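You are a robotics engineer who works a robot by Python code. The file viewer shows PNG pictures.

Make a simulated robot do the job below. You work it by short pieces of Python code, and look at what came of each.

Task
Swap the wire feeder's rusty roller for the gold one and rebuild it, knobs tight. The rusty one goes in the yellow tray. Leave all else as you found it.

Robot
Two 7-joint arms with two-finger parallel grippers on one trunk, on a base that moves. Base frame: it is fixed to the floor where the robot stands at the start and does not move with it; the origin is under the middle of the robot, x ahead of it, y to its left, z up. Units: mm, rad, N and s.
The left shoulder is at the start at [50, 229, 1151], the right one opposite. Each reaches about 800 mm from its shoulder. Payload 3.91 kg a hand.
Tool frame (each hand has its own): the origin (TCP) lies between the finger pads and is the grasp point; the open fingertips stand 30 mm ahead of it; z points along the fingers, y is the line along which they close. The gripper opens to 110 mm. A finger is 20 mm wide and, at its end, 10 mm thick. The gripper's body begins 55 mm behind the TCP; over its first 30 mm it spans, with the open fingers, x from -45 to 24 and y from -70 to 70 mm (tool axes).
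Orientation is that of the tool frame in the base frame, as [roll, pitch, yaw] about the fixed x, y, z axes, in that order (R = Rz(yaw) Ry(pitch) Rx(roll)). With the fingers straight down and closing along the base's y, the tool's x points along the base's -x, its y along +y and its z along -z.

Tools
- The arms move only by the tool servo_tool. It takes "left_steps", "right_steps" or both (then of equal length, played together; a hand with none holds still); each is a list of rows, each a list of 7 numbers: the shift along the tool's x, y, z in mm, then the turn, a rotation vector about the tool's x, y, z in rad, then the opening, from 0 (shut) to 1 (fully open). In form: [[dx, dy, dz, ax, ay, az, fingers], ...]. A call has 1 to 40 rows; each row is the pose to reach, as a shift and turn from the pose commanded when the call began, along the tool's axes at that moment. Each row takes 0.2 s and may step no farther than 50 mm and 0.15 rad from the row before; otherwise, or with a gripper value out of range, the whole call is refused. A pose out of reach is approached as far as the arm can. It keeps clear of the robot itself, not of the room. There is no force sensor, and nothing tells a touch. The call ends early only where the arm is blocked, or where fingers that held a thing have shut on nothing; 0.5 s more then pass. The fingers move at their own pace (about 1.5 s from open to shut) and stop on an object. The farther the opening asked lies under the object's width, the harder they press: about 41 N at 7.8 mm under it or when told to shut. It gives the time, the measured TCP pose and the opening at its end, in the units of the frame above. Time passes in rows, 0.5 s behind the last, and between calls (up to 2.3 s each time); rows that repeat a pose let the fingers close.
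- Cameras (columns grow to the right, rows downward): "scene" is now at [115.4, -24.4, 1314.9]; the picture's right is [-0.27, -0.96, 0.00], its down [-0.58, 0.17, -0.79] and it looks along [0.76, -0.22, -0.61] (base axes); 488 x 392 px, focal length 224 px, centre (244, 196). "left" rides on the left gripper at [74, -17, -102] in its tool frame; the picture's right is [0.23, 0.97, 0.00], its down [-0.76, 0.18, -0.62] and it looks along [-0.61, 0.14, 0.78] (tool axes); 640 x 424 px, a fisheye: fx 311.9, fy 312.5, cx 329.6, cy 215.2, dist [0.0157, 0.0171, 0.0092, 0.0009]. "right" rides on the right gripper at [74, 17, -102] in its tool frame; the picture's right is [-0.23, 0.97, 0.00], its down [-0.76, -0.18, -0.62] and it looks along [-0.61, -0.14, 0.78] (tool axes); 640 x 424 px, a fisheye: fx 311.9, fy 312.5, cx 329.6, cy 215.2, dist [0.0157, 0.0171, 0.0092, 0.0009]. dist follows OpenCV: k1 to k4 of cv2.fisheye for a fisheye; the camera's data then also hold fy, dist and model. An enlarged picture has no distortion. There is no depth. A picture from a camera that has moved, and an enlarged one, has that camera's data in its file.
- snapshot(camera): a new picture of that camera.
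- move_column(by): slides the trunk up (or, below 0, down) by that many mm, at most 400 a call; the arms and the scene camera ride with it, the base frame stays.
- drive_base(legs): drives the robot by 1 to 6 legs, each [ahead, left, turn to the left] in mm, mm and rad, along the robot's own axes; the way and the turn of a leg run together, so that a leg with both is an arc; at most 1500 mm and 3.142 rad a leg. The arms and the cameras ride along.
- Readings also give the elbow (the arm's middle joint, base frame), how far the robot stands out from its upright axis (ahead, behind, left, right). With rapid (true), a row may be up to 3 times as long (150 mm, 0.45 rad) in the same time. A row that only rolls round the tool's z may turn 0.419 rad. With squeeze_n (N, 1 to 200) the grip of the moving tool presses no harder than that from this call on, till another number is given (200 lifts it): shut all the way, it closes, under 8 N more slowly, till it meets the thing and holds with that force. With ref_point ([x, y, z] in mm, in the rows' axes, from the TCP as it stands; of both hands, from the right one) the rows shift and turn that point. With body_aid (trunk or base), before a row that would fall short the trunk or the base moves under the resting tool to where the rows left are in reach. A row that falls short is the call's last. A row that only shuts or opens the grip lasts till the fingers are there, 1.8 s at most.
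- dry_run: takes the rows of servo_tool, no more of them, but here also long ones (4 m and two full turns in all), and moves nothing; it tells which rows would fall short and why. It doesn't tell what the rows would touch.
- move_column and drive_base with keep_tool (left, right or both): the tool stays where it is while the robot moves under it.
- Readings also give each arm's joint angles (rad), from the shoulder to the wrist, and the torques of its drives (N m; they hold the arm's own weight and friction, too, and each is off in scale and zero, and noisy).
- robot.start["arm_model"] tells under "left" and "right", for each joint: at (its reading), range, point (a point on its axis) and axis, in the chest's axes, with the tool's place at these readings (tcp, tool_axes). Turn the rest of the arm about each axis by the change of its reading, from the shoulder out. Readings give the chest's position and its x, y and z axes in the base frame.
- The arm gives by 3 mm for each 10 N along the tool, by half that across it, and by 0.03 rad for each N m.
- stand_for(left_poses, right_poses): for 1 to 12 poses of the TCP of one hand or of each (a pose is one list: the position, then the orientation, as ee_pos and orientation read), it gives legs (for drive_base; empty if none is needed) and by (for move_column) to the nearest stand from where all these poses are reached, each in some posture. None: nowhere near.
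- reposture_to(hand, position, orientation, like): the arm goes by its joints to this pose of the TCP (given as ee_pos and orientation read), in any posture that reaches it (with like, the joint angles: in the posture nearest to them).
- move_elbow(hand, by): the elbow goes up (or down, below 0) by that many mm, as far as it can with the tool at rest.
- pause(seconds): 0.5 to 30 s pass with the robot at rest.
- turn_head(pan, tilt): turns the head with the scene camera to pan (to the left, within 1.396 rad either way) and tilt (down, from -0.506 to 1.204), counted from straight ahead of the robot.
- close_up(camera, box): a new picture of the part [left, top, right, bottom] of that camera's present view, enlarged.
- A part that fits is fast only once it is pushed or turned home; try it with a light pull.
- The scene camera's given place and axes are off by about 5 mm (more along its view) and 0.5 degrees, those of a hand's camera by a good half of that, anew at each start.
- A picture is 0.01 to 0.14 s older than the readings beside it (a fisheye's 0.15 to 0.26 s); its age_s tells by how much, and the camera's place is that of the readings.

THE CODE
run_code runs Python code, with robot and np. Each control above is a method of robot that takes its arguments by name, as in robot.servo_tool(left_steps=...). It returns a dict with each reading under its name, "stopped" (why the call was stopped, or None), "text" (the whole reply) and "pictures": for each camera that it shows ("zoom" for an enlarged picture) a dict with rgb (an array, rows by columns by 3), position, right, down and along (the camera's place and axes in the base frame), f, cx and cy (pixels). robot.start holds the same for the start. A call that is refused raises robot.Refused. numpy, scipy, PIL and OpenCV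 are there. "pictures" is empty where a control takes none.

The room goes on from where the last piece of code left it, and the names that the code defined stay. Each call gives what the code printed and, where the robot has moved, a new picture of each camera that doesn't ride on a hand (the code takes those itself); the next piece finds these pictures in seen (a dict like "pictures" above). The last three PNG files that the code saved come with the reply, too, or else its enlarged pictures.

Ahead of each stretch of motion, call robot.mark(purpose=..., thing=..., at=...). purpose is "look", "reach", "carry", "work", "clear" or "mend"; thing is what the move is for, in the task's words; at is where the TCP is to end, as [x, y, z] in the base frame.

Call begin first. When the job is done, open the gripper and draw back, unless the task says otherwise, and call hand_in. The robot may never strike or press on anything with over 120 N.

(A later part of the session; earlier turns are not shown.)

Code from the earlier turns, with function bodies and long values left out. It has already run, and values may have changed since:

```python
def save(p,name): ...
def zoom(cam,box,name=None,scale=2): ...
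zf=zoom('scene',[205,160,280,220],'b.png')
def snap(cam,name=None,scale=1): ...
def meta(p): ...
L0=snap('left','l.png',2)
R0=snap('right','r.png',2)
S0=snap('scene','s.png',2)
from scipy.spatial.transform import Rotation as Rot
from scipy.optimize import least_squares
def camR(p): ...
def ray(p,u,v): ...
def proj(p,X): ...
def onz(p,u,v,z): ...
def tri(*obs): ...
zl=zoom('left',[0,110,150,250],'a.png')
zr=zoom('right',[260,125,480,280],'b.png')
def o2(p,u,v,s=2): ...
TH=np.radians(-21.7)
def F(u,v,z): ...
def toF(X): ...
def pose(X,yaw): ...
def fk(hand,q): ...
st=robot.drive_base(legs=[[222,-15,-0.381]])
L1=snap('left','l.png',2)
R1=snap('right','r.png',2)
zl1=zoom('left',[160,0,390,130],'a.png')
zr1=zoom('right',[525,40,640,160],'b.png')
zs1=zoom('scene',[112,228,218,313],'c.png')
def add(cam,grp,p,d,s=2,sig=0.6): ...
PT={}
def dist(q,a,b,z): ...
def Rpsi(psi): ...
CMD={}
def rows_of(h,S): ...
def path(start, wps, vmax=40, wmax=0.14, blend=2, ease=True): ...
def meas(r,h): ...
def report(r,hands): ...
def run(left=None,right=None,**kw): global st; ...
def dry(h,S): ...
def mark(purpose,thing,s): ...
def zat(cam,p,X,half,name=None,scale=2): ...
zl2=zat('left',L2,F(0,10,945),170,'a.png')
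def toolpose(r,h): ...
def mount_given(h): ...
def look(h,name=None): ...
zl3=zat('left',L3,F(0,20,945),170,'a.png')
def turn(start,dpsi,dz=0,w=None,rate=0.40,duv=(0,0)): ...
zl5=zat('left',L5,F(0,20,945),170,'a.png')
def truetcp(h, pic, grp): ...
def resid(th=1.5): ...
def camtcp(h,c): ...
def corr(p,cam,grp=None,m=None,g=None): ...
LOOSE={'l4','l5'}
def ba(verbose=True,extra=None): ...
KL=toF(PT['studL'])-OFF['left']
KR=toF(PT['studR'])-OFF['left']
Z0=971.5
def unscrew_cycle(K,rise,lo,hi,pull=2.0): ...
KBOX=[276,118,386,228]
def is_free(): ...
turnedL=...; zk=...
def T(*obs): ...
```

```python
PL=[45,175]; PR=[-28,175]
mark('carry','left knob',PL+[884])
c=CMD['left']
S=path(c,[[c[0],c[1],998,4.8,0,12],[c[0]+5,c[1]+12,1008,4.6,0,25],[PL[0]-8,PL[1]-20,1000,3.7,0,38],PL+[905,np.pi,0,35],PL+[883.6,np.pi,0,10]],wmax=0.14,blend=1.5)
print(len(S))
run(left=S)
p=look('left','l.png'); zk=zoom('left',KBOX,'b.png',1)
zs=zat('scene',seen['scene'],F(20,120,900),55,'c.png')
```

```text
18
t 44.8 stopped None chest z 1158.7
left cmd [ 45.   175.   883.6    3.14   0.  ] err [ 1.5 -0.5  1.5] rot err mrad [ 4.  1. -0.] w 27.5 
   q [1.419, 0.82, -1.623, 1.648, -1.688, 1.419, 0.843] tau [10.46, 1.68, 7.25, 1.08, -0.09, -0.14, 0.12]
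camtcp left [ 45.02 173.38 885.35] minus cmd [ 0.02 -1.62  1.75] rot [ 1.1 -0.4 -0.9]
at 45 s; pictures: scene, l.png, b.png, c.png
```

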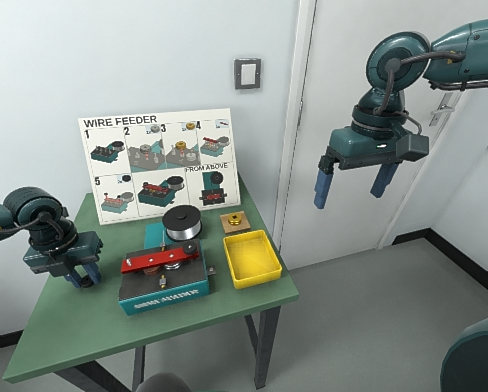

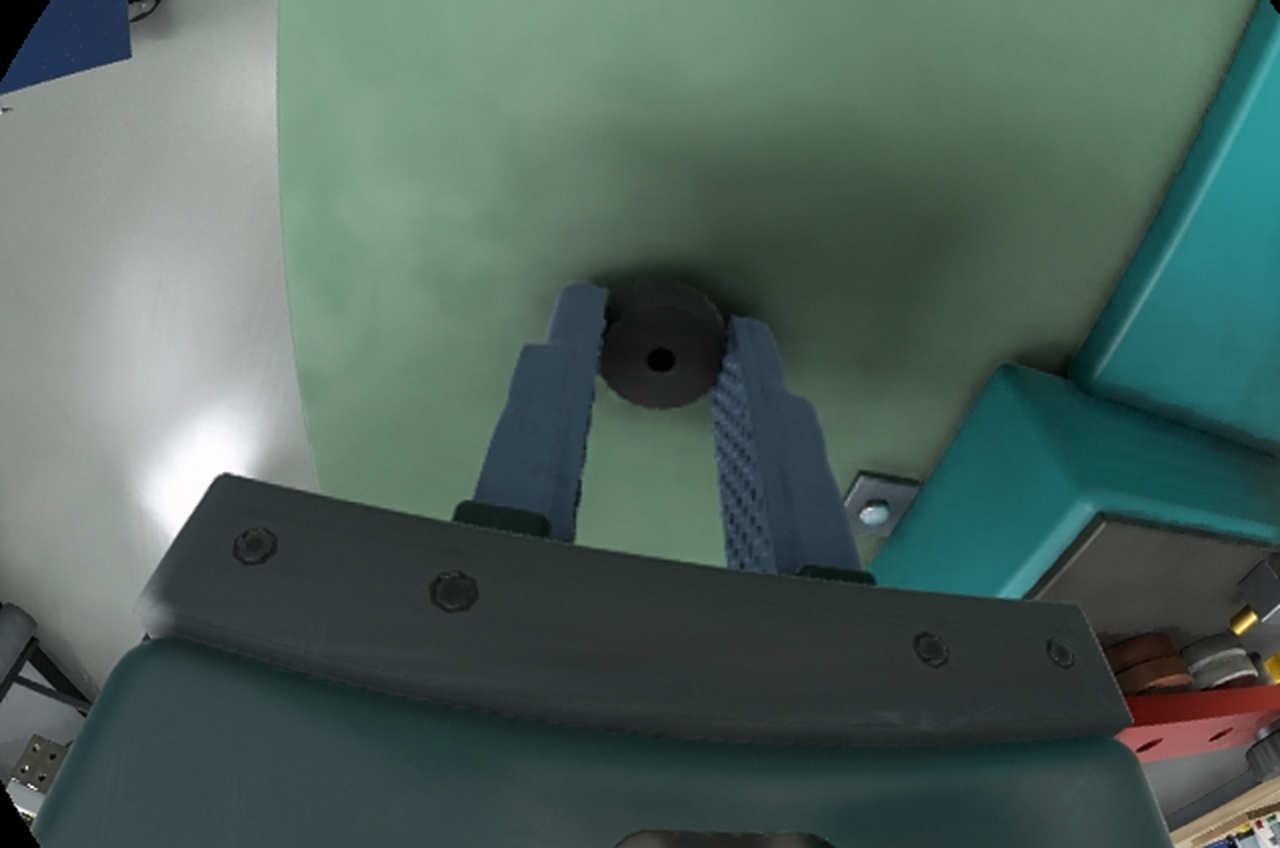

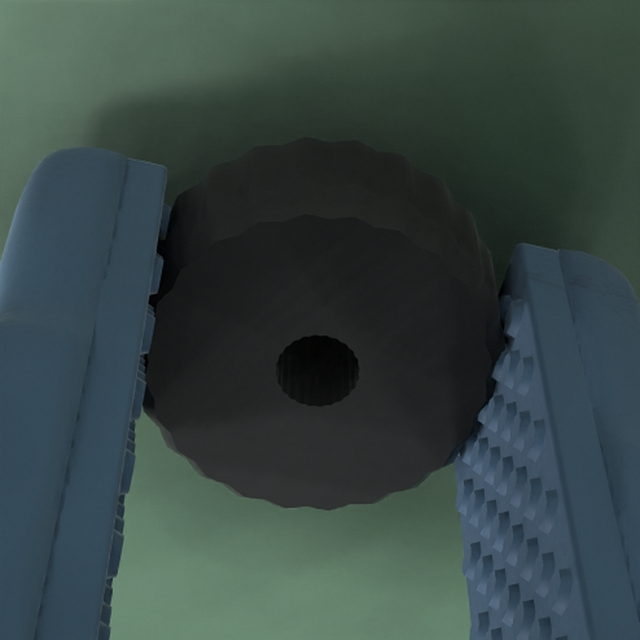

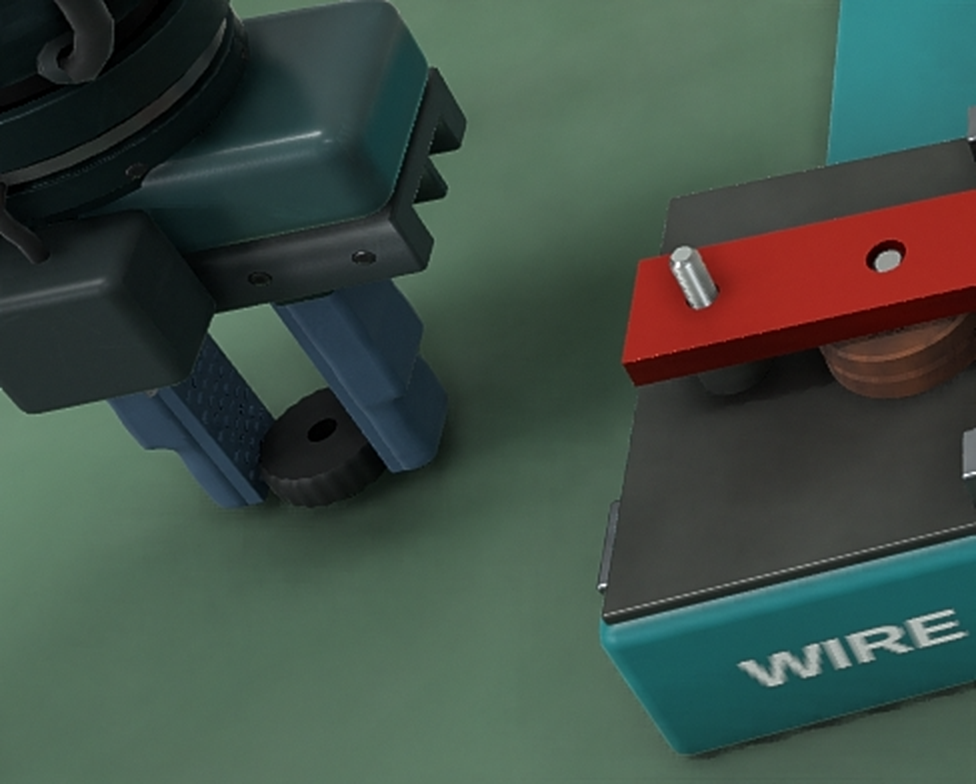

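```python
mark('reach','right knob',[KR[0],KR[1],Z0])
c=CMD['left'].copy(); c[4]=44
S=[c]+path(c,[PL+[915,np.pi,44,20],[PL[0]-5,PL[1]-25,1008,2.3,44,35],[KR[0],KR[1],1008,-0.75,44,30],[KR[0],KR[1],992,-1.12,44,15],[KR[0],KR[1],Z0,-1.12,44,12]],wmax=0.39,blend=1.5)
S.append(np.r_[S[-1][:4],0])
print(len(S))
try:
    run(left=S)
    p=look('left'); zk=zoom('left',KBOX,'b.png'); zl6=zat('left',p,F(0,-40,945),170,'a.png'); L6=p; zk6=zk
except robot.Refused as e: print('refused',e)
```

```text
19
refused row 4 steps farther than a row can; nothing moved
at 45 s; pictures: scene
```

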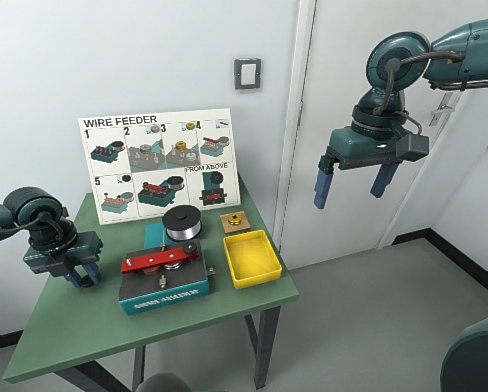

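```python
S=[c]+path(c,[PL+[915,np.pi,44,20],[PL[0]-5,PL[1]-25,1008,2.3,44,35],[KR[0],KR[1]+8,1008,-0.85,44,30],[KR[0],KR[1],992,-1.12,44,12]],wmax=0.36,blend=1.5)
run(left=S,rapid=True)
L6=look('left'); zl6=zat('left',L6,F(0,-10,945),170,'a.png')
for n in ('studL','studR'): print(n,proj(corr(zl6,'left'),PT[n])*2)
```

```text
t 49.2 stopped None chest z 1156.1
left cmd [  1.31 -60.73 992.    -1.12  44.  ] err [ 1.4 -0.8  0.1] rot err mrad [-2. -3.  0.] w 44.6 
   q [1.58, 0.25, -1.503, 1.593, -1.564, 1.639, -2.915] tau [12.25, 1.06, 7.7, 0.88, -0.01, -0.03, 0.19]
camtcp left [  2.58 -61.01 991.75] minus cmd [ 1.27 -0.28 -0.25] rot [-0.7 -4.4  2.3]
studL [[1021.512  117.172]]
studR [[348.498 860.457]]
at 49 s; pictures: scene, a.png
```

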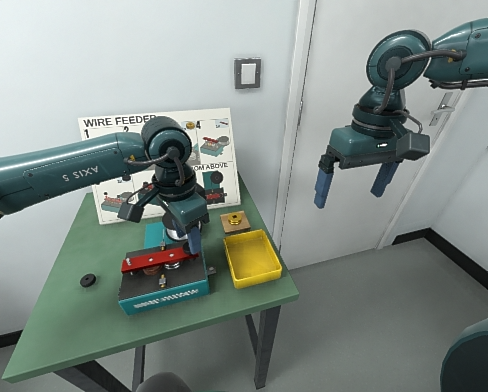

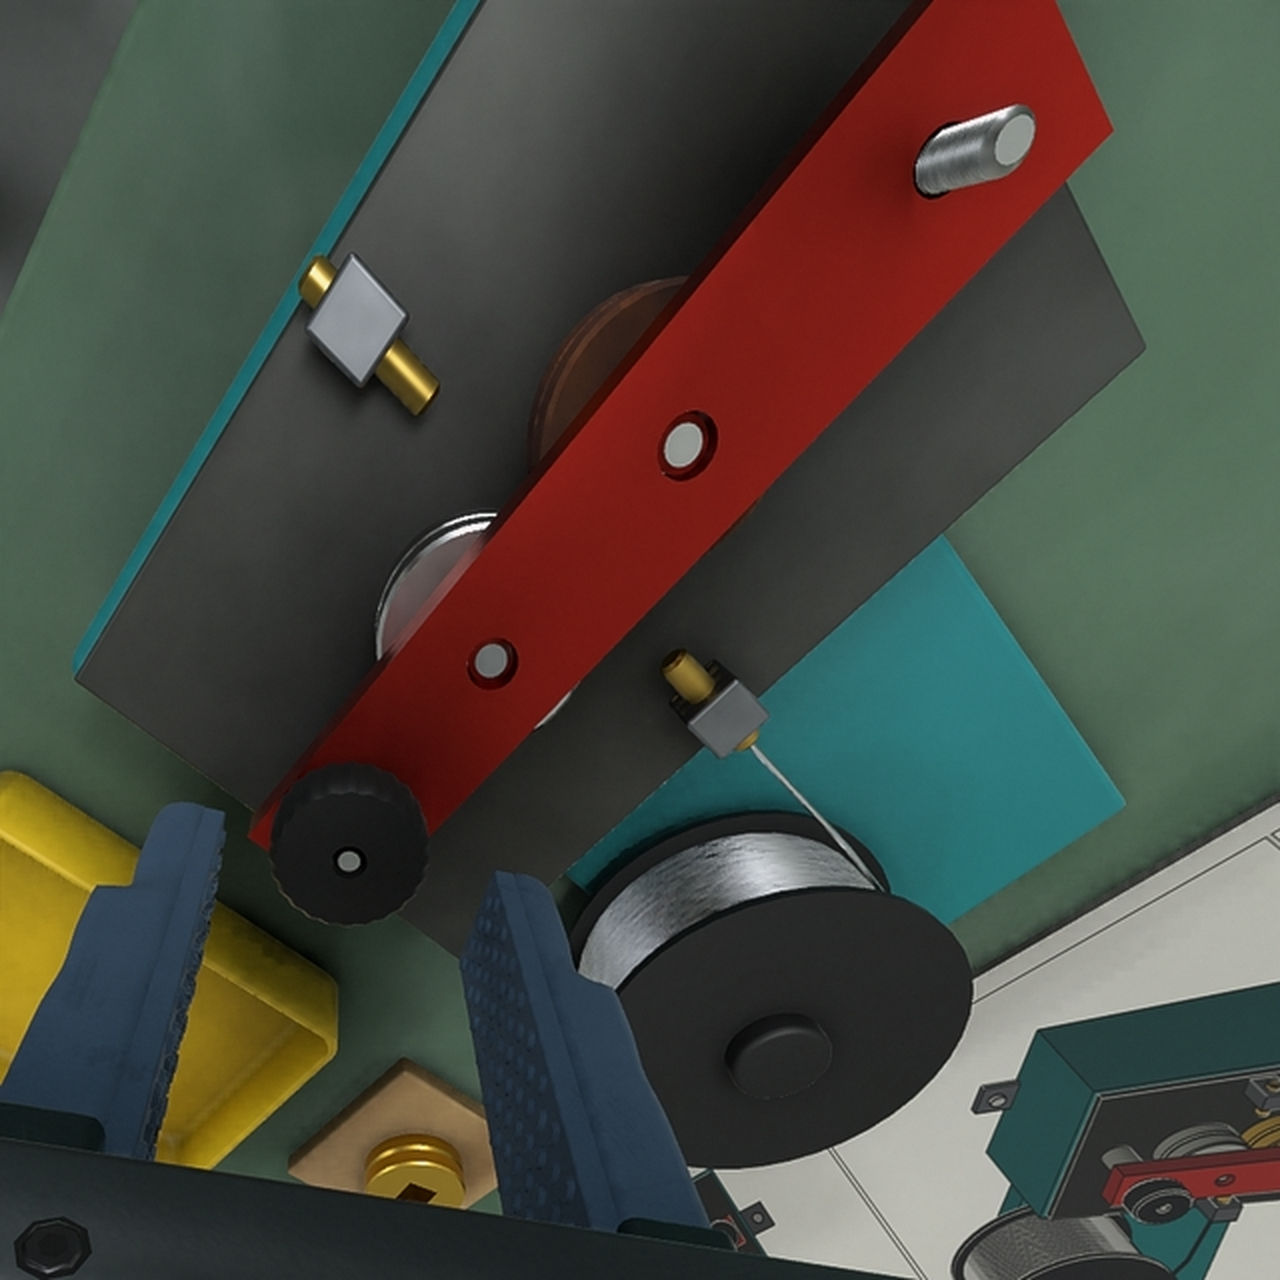

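```python
add('left','l6',zl6,dict(studL=(1014,140),studR=(349,861),barBL=(1113,129),pBL=(1145,347),pFR=(77,681),barFR=(248,834),pinL=(684,444),holeL=(688,445),pinR=(491,660),holeR=(492,663))); LOOSE.add('l6')
g=[KR[0],KR[1],Z0+0.3,-1.1,42]
run(left=path(CMD['left'],[g+[15]],blend=1)+[g[:4]+[0]])
zkR0=zoom('left',KBOX,'a.png',1)
mark('work','right knob',g)
run(left=turn(CMD['left'],5.7,1.2)); turnedR=5.7
zk=zoom('left',KBOX,'b.png',1)
for i in range(4):
    unscrew_cycle(KR,turnedR/(2*np.pi)+0.3,-1.08,4.62,pull=0.5 if i<2 else 2.8); turnedR+=5.7
    zk=zoom('left',KBOX,'c.png',1)
    if st['stopped'] or (i>=2 and is_free()): break
print(turnedR/2/np.pi)
```

```text
t 50.8 stopped None chest z 1156.1
left cmd [  1.31 -60.73 971.8   -1.1    0.  ] err [2.1 0.1 0. ] rot err mrad [-1. -3. -3.] w 27.3 
   q [1.548, 0.253, -1.525, 1.597, -1.595, 1.609, -2.899] tau [12.29, 0.3, 7.87, 1.31, 0.21, -0.06, 0.17]
t 54.4 stopped None chest z 1158.9
left cmd [  1.31 -60.73 973.     4.6    0.  ] err [ 1.7 -0.4 -0.4] rot err mrad [-2. -3.  6.] w 27.3 
   q [1.491, 0.25, -1.461, 1.599, -1.649, 1.66, 2.808] tau [11.51, -1.98, 8.03, 1.89, 0.61, -0.19, 0.19]
t 62.3 stopped None chest z 1159.9
left cmd [  1.31 -60.73 974.11   4.62   0.  ] err [ 1.6  0.3 -0.3] rot err mrad [2. 1. 0.] w 27.3 
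   q [1.487, 0.248, -1.456, 1.595, -1.649, 1.667, 2.822] tau [13.1, 0.36, 9.21, 1.27, -0.05, -0.07, 0.19]
t 70.1 stopped None chest z 1159.7
left cmd [  1.31 -60.73 975.02   4.62   0.  ] err [ 2.1  0.2 -1. ] rot err mrad [ 2. -1. -2.] w 27.3 
   q [1.491, 0.248, -1.457, 1.597, -1.648, 1.665, 2.82] tau [11.97, 0.31, 7.78, 1.81, 0.41, 0.13, 0.21]
t 77.9 stopped None chest z 1158.0
left cmd [  1.31 -60.73 978.23   4.62   0.  ] err [ 1.1  1.  -3.2] rot err mrad [ 2. -3.  0.] w 27.3 
   q [1.515, 0.25, -1.478, 1.599, -1.627, 1.651, 2.824] tau [14.77, -1.16, 11.38, 1.38, 0.04, -0.37, 0.17]
dz -2.19 -3.23
t 85.5 stopped None chest z 1159.9
left cmd [  1.31 -60.73 979.14   4.62   0.  ] err [ 3.3 -0.4  0.5] rot err mrad [-2. -4. -3.] w 27.0 
   q [1.511, 0.248, -1.466, 1.595, -1.628, 1.66, 2.822] tau [12.78, 0.4, 8.17, 1.34, 0.09, 0.02, 0.17]
dz 0.88 0.46
4.535915878119018
at 85 s; pictures: scene, a.png, b.png, c.png
```

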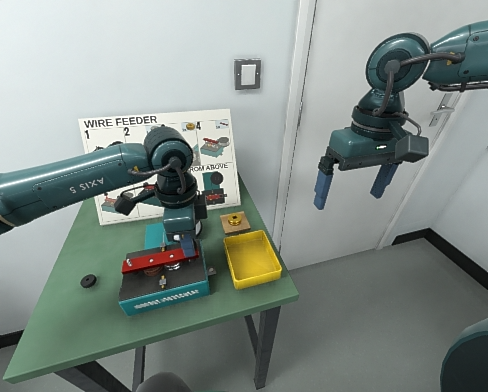

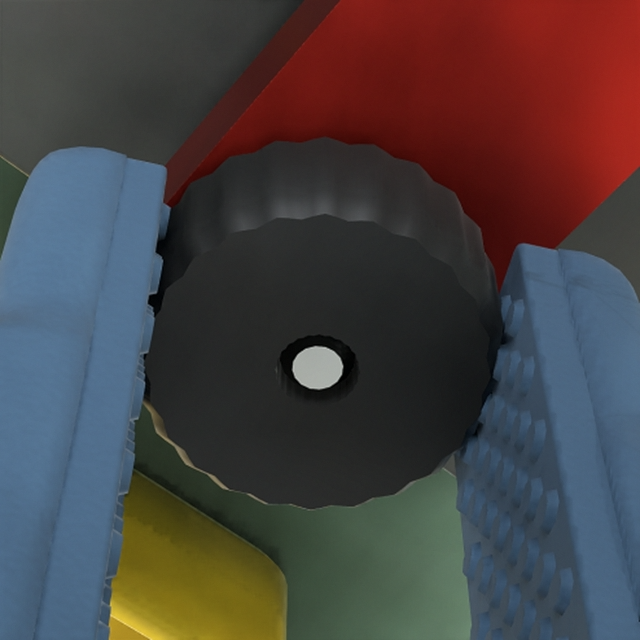

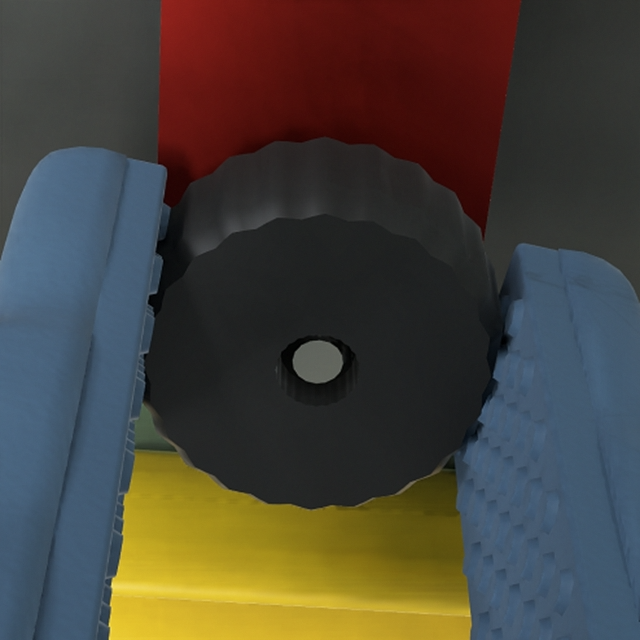

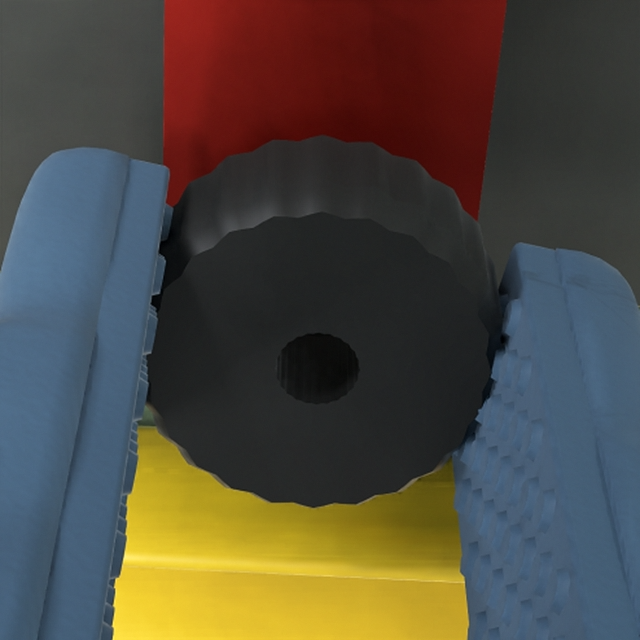

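```python
zkR_free=zk
mark('carry','right knob',PR+[884])
c=CMD['left']
S=path(c,[[c[0],c[1],999,4.62,0,12],[c[0]-2,c[1]+15,1010,4.55,0,25],[PR[0]+3,PR[1]-30,1004,3.7,0,38],PR+[905,np.pi,0,35],PR+[883.8,np.pi,0,10]],wmax=0.14,blend=1.5)
run(left=S)
zk=zoom('left',KBOX,'c.png',1)
ba(['studL','studR','pinL','pinR'])
BC=(toF(PT['studL'])+toF(PT['studR']))/2-np.array([1.1,0.1,0]); d=toF(PT['studL'])-toF(PT['studR']); BPSI=1.5*np.pi+np.arctan2(-d[0],d[1]); print(BC,BPSI)
mark('reach','red bar',[BC[0],BC[1],959])
c=CMD['left'].copy(); c[4]=44
S=[c]+path(c,[PR+[912,np.pi,44,20],[PR[0]+4,PR[1]-28,1004,3.65,44,35],[BC[0],BC[1]+22,1002,BPSI-0.15,44,35],[BC[0],BC[1],980,BPSI,44,15]],wmax=0.14,blend=1.5)
run(left=S)
L7=look('left'); zl7=zat('left',L7,F(0,10,945),170,'a.png')
zs=zat('scene',seen['scene'],F(10,175,860),30,'b.png',1)
```

```text
t 89.1 stopped None chest z 1159.6
left cmd [-28.   175.   883.8    3.14   0.  ] err [ 0.7 -0.5  1.2] rot err mrad [ 3. -1.  3.] w 27.0 
   q [1.302, 0.972, -1.518, 1.962, -1.777, 1.471, 1.002] tau [8.02, 3.86, 6.12, 1.98, 0.13, -0.03, 0.18]
rms 0.6300320941799744 max 2.530851517954602
scene [ 3.901 -0.084  1.909] [-2.723 -5.558 -2.587] [1.299 1.838 1.611]
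left [ 0.029 -0.517  2.897] [-1.869 -3.266 -3.404] [0.225 1.239 1.553]
right [ 2.203  1.214 -2.055] [ 0.54  -0.025 -0.494] [0.965 1.423 1.793]
studL [  1.81  59.21 954.03] [0.29 0.3  1.96]
studR [  2.24 -60.59 953.99] [0.34 0.37 1.96]
pinL [  1.98  19.81 937.12] [0.3  0.31 1.97]
pinR [  2.08 -21.15 937.15] [0.31 0.33 1.97]
[  0.927  -0.791 954.009] 4.715978134786043
t 93.1 stopped None chest z 1157.2
left cmd [  0.93  -0.79 980.     4.72  44.  ] err [ 1.6 -0.7 -0.1] rot err mrad [ 3. -5. -3.] w 44.0 
   q [1.501, 0.429, -1.447, 1.728, -1.623, 1.676, 2.868] tau [11.89, 1.22, 7.86, 1.29, 0.01, -0.11, 0.14]
camtcp left [  1.86  -1.73 981.36] minus cmd [ 0.93 -0.94  1.36] rot [ 4.  -2.9 -2.9]
at 93 s; pictures: scene, c.png, a.png, b.png
```

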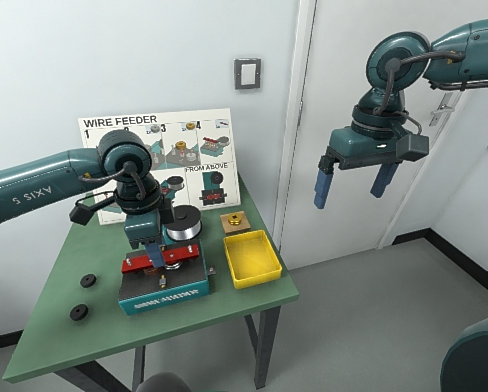

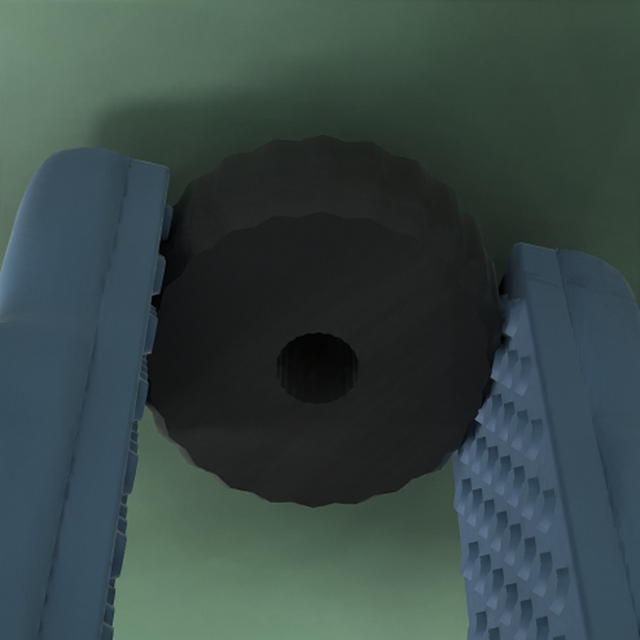

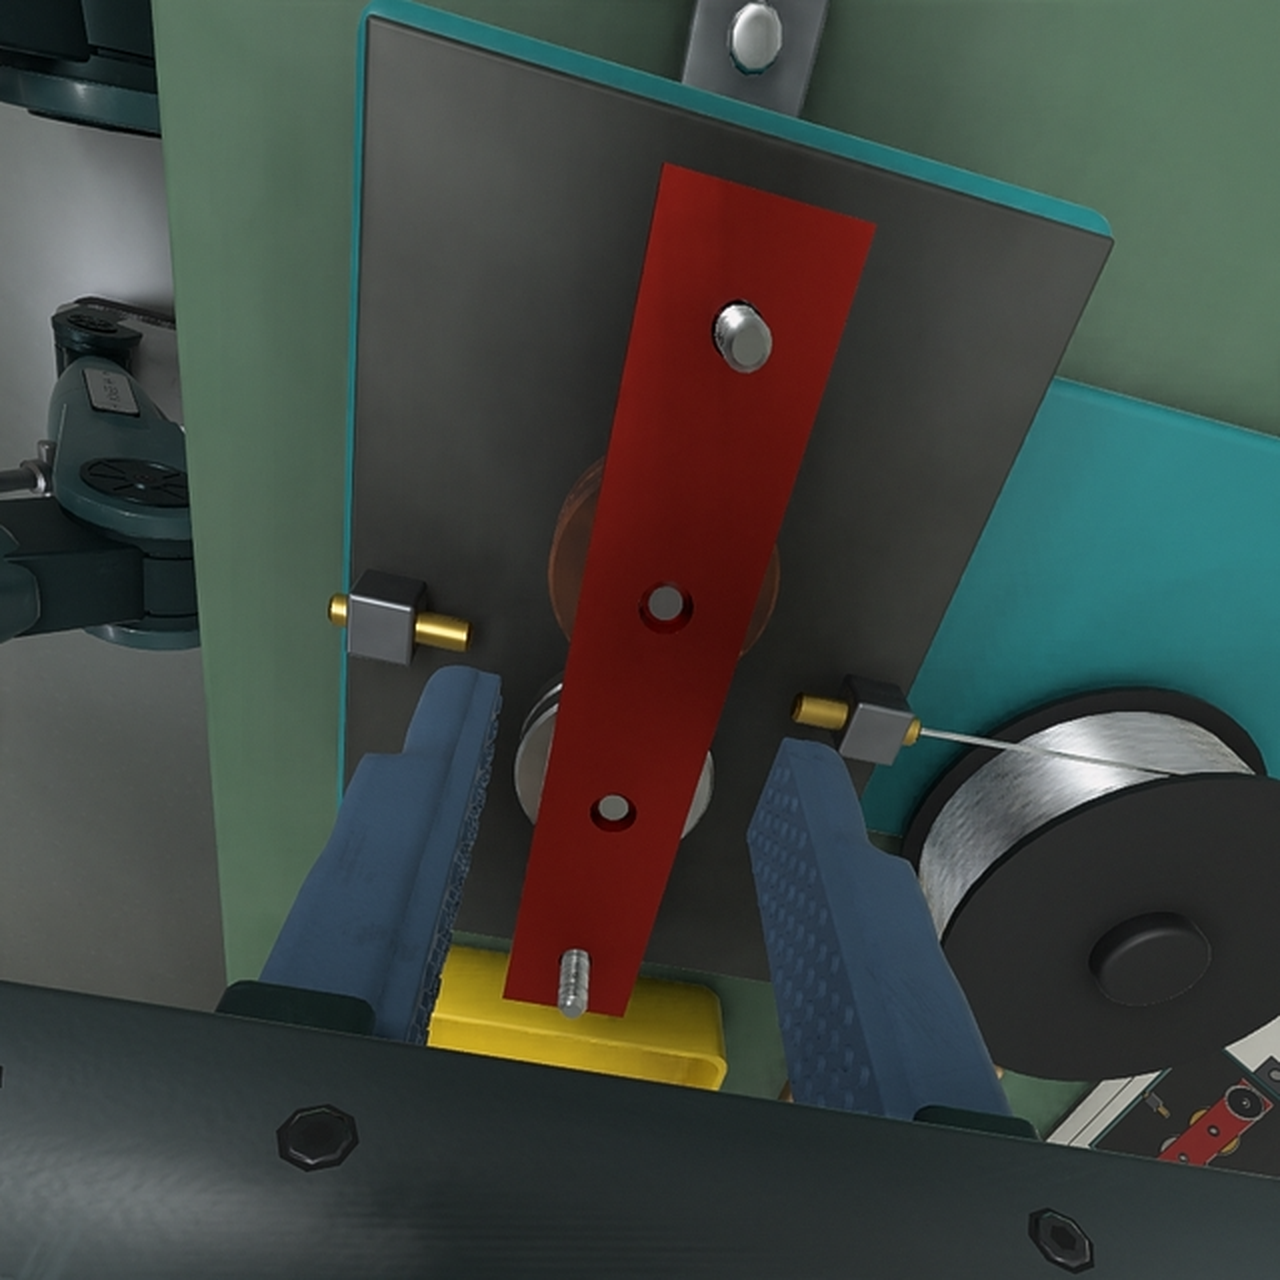

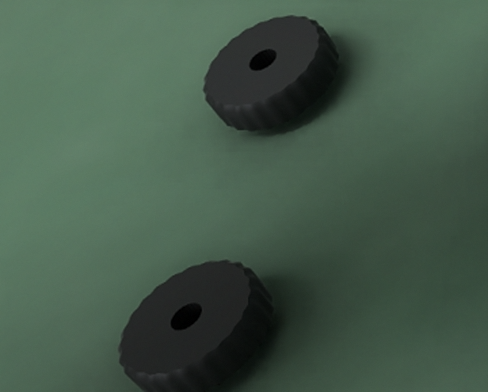

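```python
def pnp(h,views,loose=True):
    # views: list of (pic, {name:(u,v)}) at 2x scale, same instant
    def res(g):
        r=[]
        for pic,d in views:
            q=corr(pic,h,g=g); r.append(((proj(q,[PT[n] for n in d])-np.array(list(d.values()))/2)/0.5).ravel())
        r.append(g/np.array([1,1,1,.0015,.0015,.05 if loose else .002])); return np.concatenate(r)
    s=least_squares(res,np.zeros(6),x_scale=[1,1,1,.002,.002,.002]); g=s.x
    if h!='scene':
        t,R=camtcp(h,corr(views[0][0],h,m=np.zeros(6),g=g))
        e=Rot.from_euler('z',-TH).apply(Rot.from_matrix(R@Rpsi(CMD[h][3]).T).as_rotvec())
        print('pnp',h,'tcp',toF(t).round(2),'minus cmd',(toF(t)-CMD[h][:3]).round(2),'tip',toF(t+R[:,2]*25).round(2),'rot',(e*1000).round(1),'max res',np.abs(s.fun).max().round(2))
    else: print('pnp scene',g,np.abs(s.fun).max().round(2))
    return g
d7=dict(studL=(745,350),studR=(572,1007),pFL=(370,17),pBL=(1113,243),pinL=(666,603),pinR=(613,807),boltL=(756,37))
g7=pnp('left',[(zl7,d7)]); add('left','l7',zl7,d7); LOOSE.add('l7')
q=corr(zl7,'left',g=g7)
for uv in ((665,163),(877,225),(503,998),(624,1017)): print(toF(onz(*o2(q,*uv),938.9)))
g=[BC[0],BC[1]+0.4,958.6,BPSI+0.002,42]
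run(left=path(CMD['left'],[g+[15]],blend=1)+[g[:4]+[0]])
BG=CMD['left'].copy()
L8=look('left'); BBOX=[165,0,505,322]; zl8=zoom('left',BBOX,'a.png')
zs=zat('scene',seen['scene'],F(0,0,940),50,'b.png')
```

```text
pnp left tcp [  0.98  -0.64 982.16] minus cmd [0.06 0.15 2.16] tip [  1.04  -0.64 957.16] rot [-0.2 -2.4 -5.5] max res 3.03
[-12.181  74.231 938.9  ]
[ 15.849  74.42  938.9  ]
[-11.099 -76.143 938.9  ]
[ 17.012 -75.946 938.9  ]
t 94.7 stopped None chest z 1157.2
left cmd [  0.93  -0.39 958.6    4.72   0.  ] err [ 1.5 -0.3  1.1] rot err mrad [ 1. -6.  1.] w 27.3 
   q [1.466, 0.433, -1.471, 1.728, -1.66, 1.642, 2.869] tau [11.84, 1.28, 7.69, 1.56, 0.13, 0.04, 0.16]
camtcp left [  1.4   -1.59 959.85] minus cmd [ 0.47 -1.2   1.25] rot [ 2.7 -2.9  2.7]
at 95 s; pictures: scene, a.png, b.png
```

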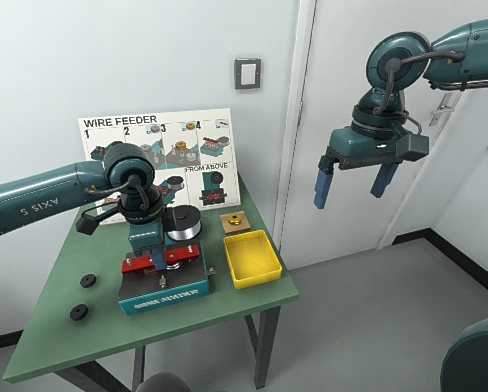

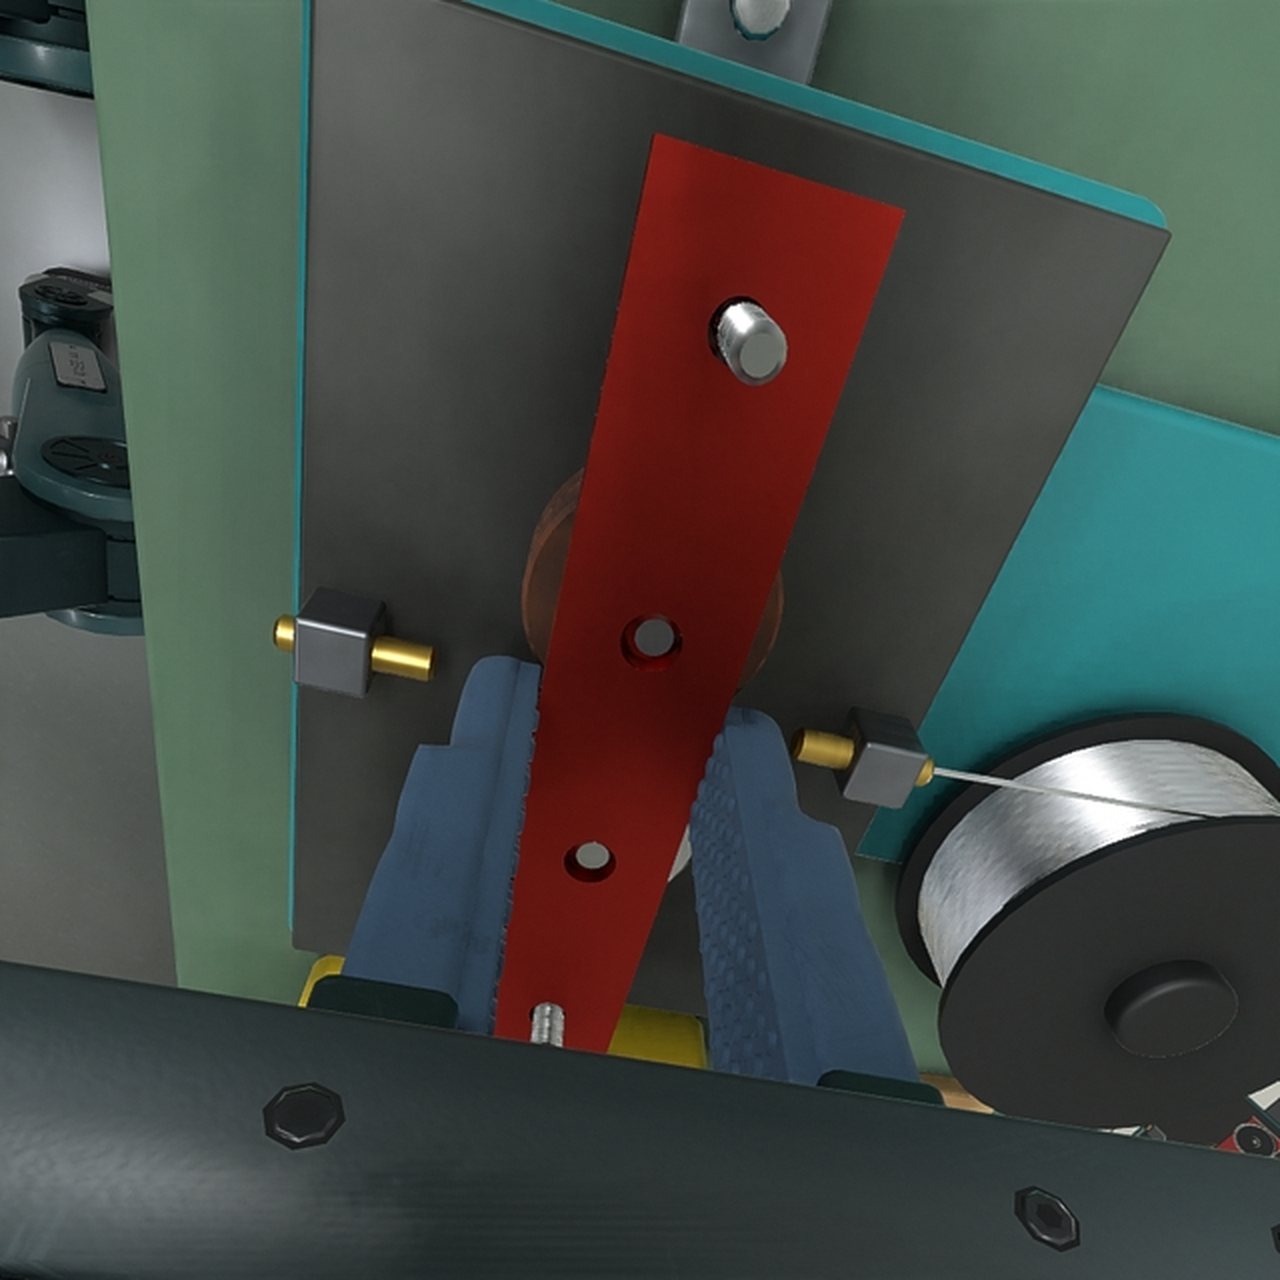

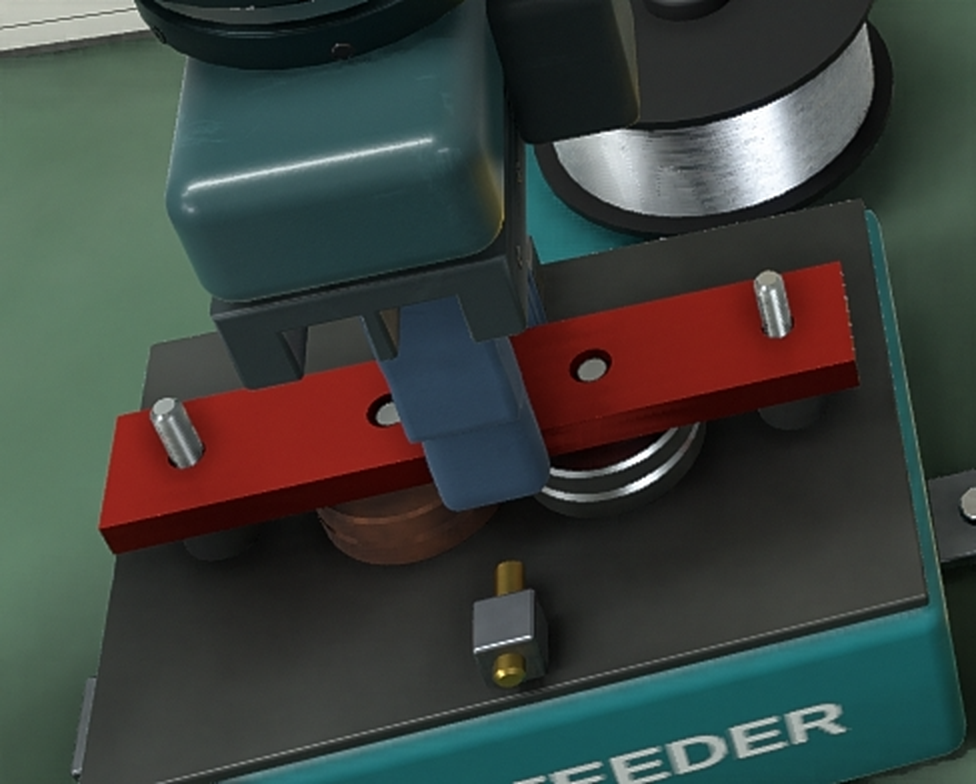

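```python
d8=dict(studL=(758,355),pBL=(1171,235),pinL=(654,637),pinR=(592,856),pFR=(293,949))
g8=pnp('left',[(zl8,d8)])
mark('carry','red bar',[-10,275,1020])
c=CMD['left']
SL=path(c,[[c[0]+0.4,c[1],963,c[3],0,5],[c[0]+0.4,c[1],994,c[3],0,9],[c[0],c[1]+15,1008,c[3],0,25],[-10,275,1020,c[3],0,36]],blend=1.5)
SR=path(CMD['right'],[[-5,-150,1030,-np.pi/2,70,20]],wmax=0.12,blend=2)
print(len(SL),len(SR))
run(left=SL,right=SR)
L9=look('left'); zl9=zoom('left',BBOX,'c.png',1)
R2=look('right'); zr2=zat('right',R2,F(60,-150,880),190,'a.png')
S2=seen['scene']=st['pictures']['scene']
zs2=zat('scene',S2,F(0,0,925),48,'b.png')
```

```text
pnp left tcp [  1.7   -1.11 958.93] minus cmd [ 0.77 -0.72  0.33] tip [  1.75  -1.02 933.93] rot [ 3.7 -2.1  5.1] max res 1.21
14 16
t 98.0 stopped None chest z 1157.7
left cmd [ -10.    275.   1020.      4.72    0.  ] err [ 0.4 -0.9  0.9] rot err mrad [-1. -6.  1.] w 27.3 
   q [1.524, 1.171, -1.346, 1.861, -1.541, 1.749, 2.272] tau [9.73, 1.29, 7.99, 0.77, -0.04, 0.0, 0.14]
right cmd [  -5.   -150.   1030.     -1.57   70.  ] err [ -5.5 -22.    6.3] rot err mrad [  7.  -0. 158.] w 73.1 
   q [-1.159, 2.56, 1.283, 1.838, -1.25, 1.428, -0.548] tau [11.78, 0.94, 5.2, -2.72, -0.01, -0.17, -0.05]
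camtcp left [ -10.55  274.49 1021.31] minus cmd [-0.55 -0.51  1.31] rot [ 3.7 -4.7  2.2]
camtcp right [ -12.74 -172.85 1036.44] minus cmd [ -7.74 -22.85   6.44] rot [  6.5   1.7 156.5]
Traceback (most recent call last):
  File "code33", line 12, in <module>
    S2=seen['scene']=st['pictures']['scene']
                     ~~~~~~~~~~~~~~^^^^^^^^^
KeyError: 'scene'
at 98 s; pictures: scene, c.png, a.png
```

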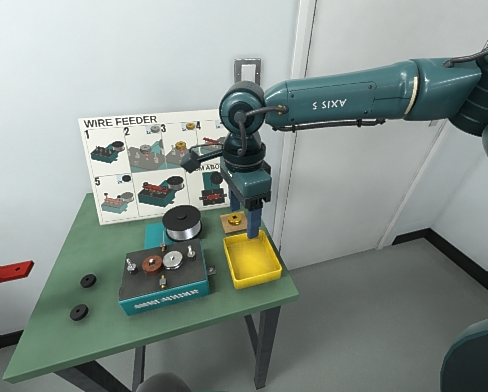

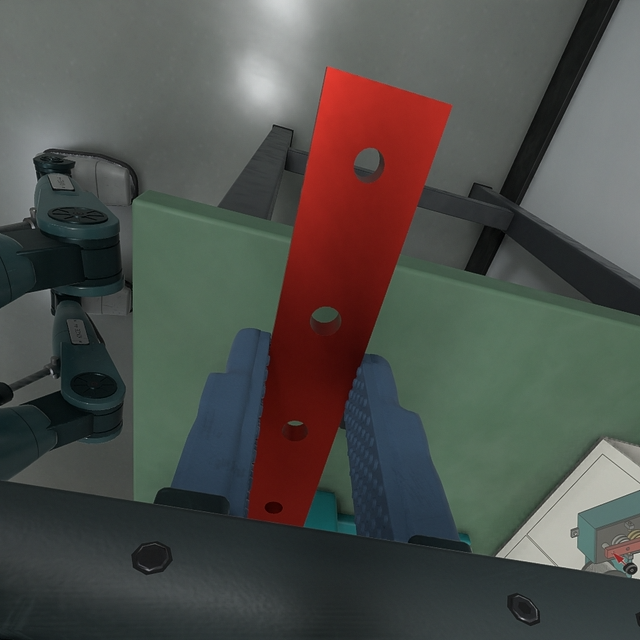

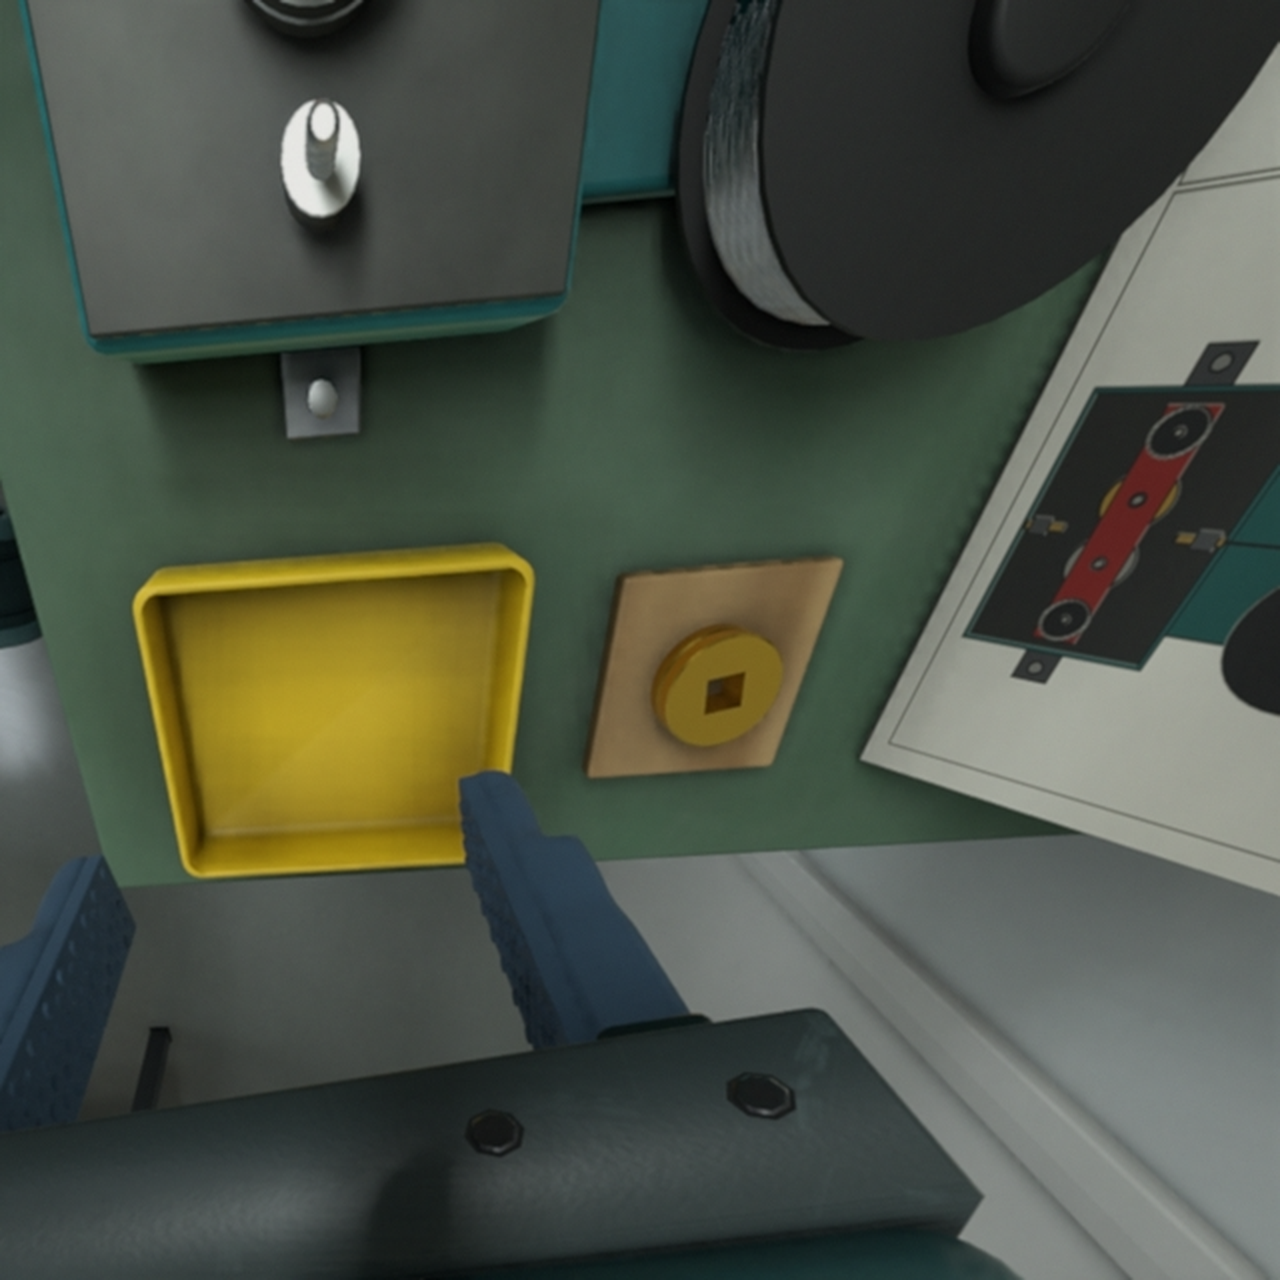

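```python
print(st['text'])
for s in SR[-4:]: print(s)
S2=seen['scene']
zs2=zat('scene',S2,F(0,0,925),48,'b.png')
zs2b=zat('scene',S2,F(2,20,928),20,'c.png')
zr2b=zat('right',R2,F(0,-40,925),120,'a.png')
```

```text
time_s: 98.0
left_ee_pos: [737.4, 94.2, 1020.9]
left_orientation: [3.136, 0.001, 1.199]
left_grip_width: 27.3
left_joint angles: [1.524, 1.171, -1.346, 1.861, -1.541, 1.749, 2.272]
left_joint torques: [9.73, 1.29, 7.99, 0.77, -0.04, 0.0, 0.14]
left_elbow: [577.1, 343.8, 1155.1]
right_ee_pos: [571.7, -319.9, 1036.3]
right_orientation: [3.141, -0.007, 1.35]
right_grip_width: 73.1
right_joint angles: [-1.159, 2.56, 1.283, 1.838, -1.25, 1.428, -0.548]
right_joint torques: [11.78, 0.94, 5.2, -2.72, -0.01, -0.17, -0.05]
right_elbow: [348.9, -523.3, 1261.3]
right hand out of reach, approached as far as the arm can: row 14 (row 14: joint 1, 2 at its end (1 is at the shoulder); short by 9.0 mm and 0.052 rad)
left joints allow a turn about the tool's z of: [5.236, -0.698]
right joints allow a turn about the tool's z of: [3.491, -2.443]
trunk travel left (down, up): [-379.0, 124.0]
robot x, y, heading: [211.7, -51.7, -0.381]
stands out: [488.0, 295.0, 572.0, 448.0]
chest position: [213.4, -55.7, 1157.7]
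chest axes: [[0.9281, -0.3723, 0.0002], [0.3723, 0.9281, 0.0001], [-0.0002, 0.0, 1.0]]
head pan, tilt: [-0.276, 0.653]
[ -13.212 -179.003 1038.66    -1.352   75.587]
[  -9.004 -164.14  1034.222   -1.464   72.724]
[  -6.054 -153.721 1031.111   -1.543   70.717]
[  -5.    -150.    1030.      -1.571   70.   ]
at 98 s; pictures: b.png, c.png, a.png
```

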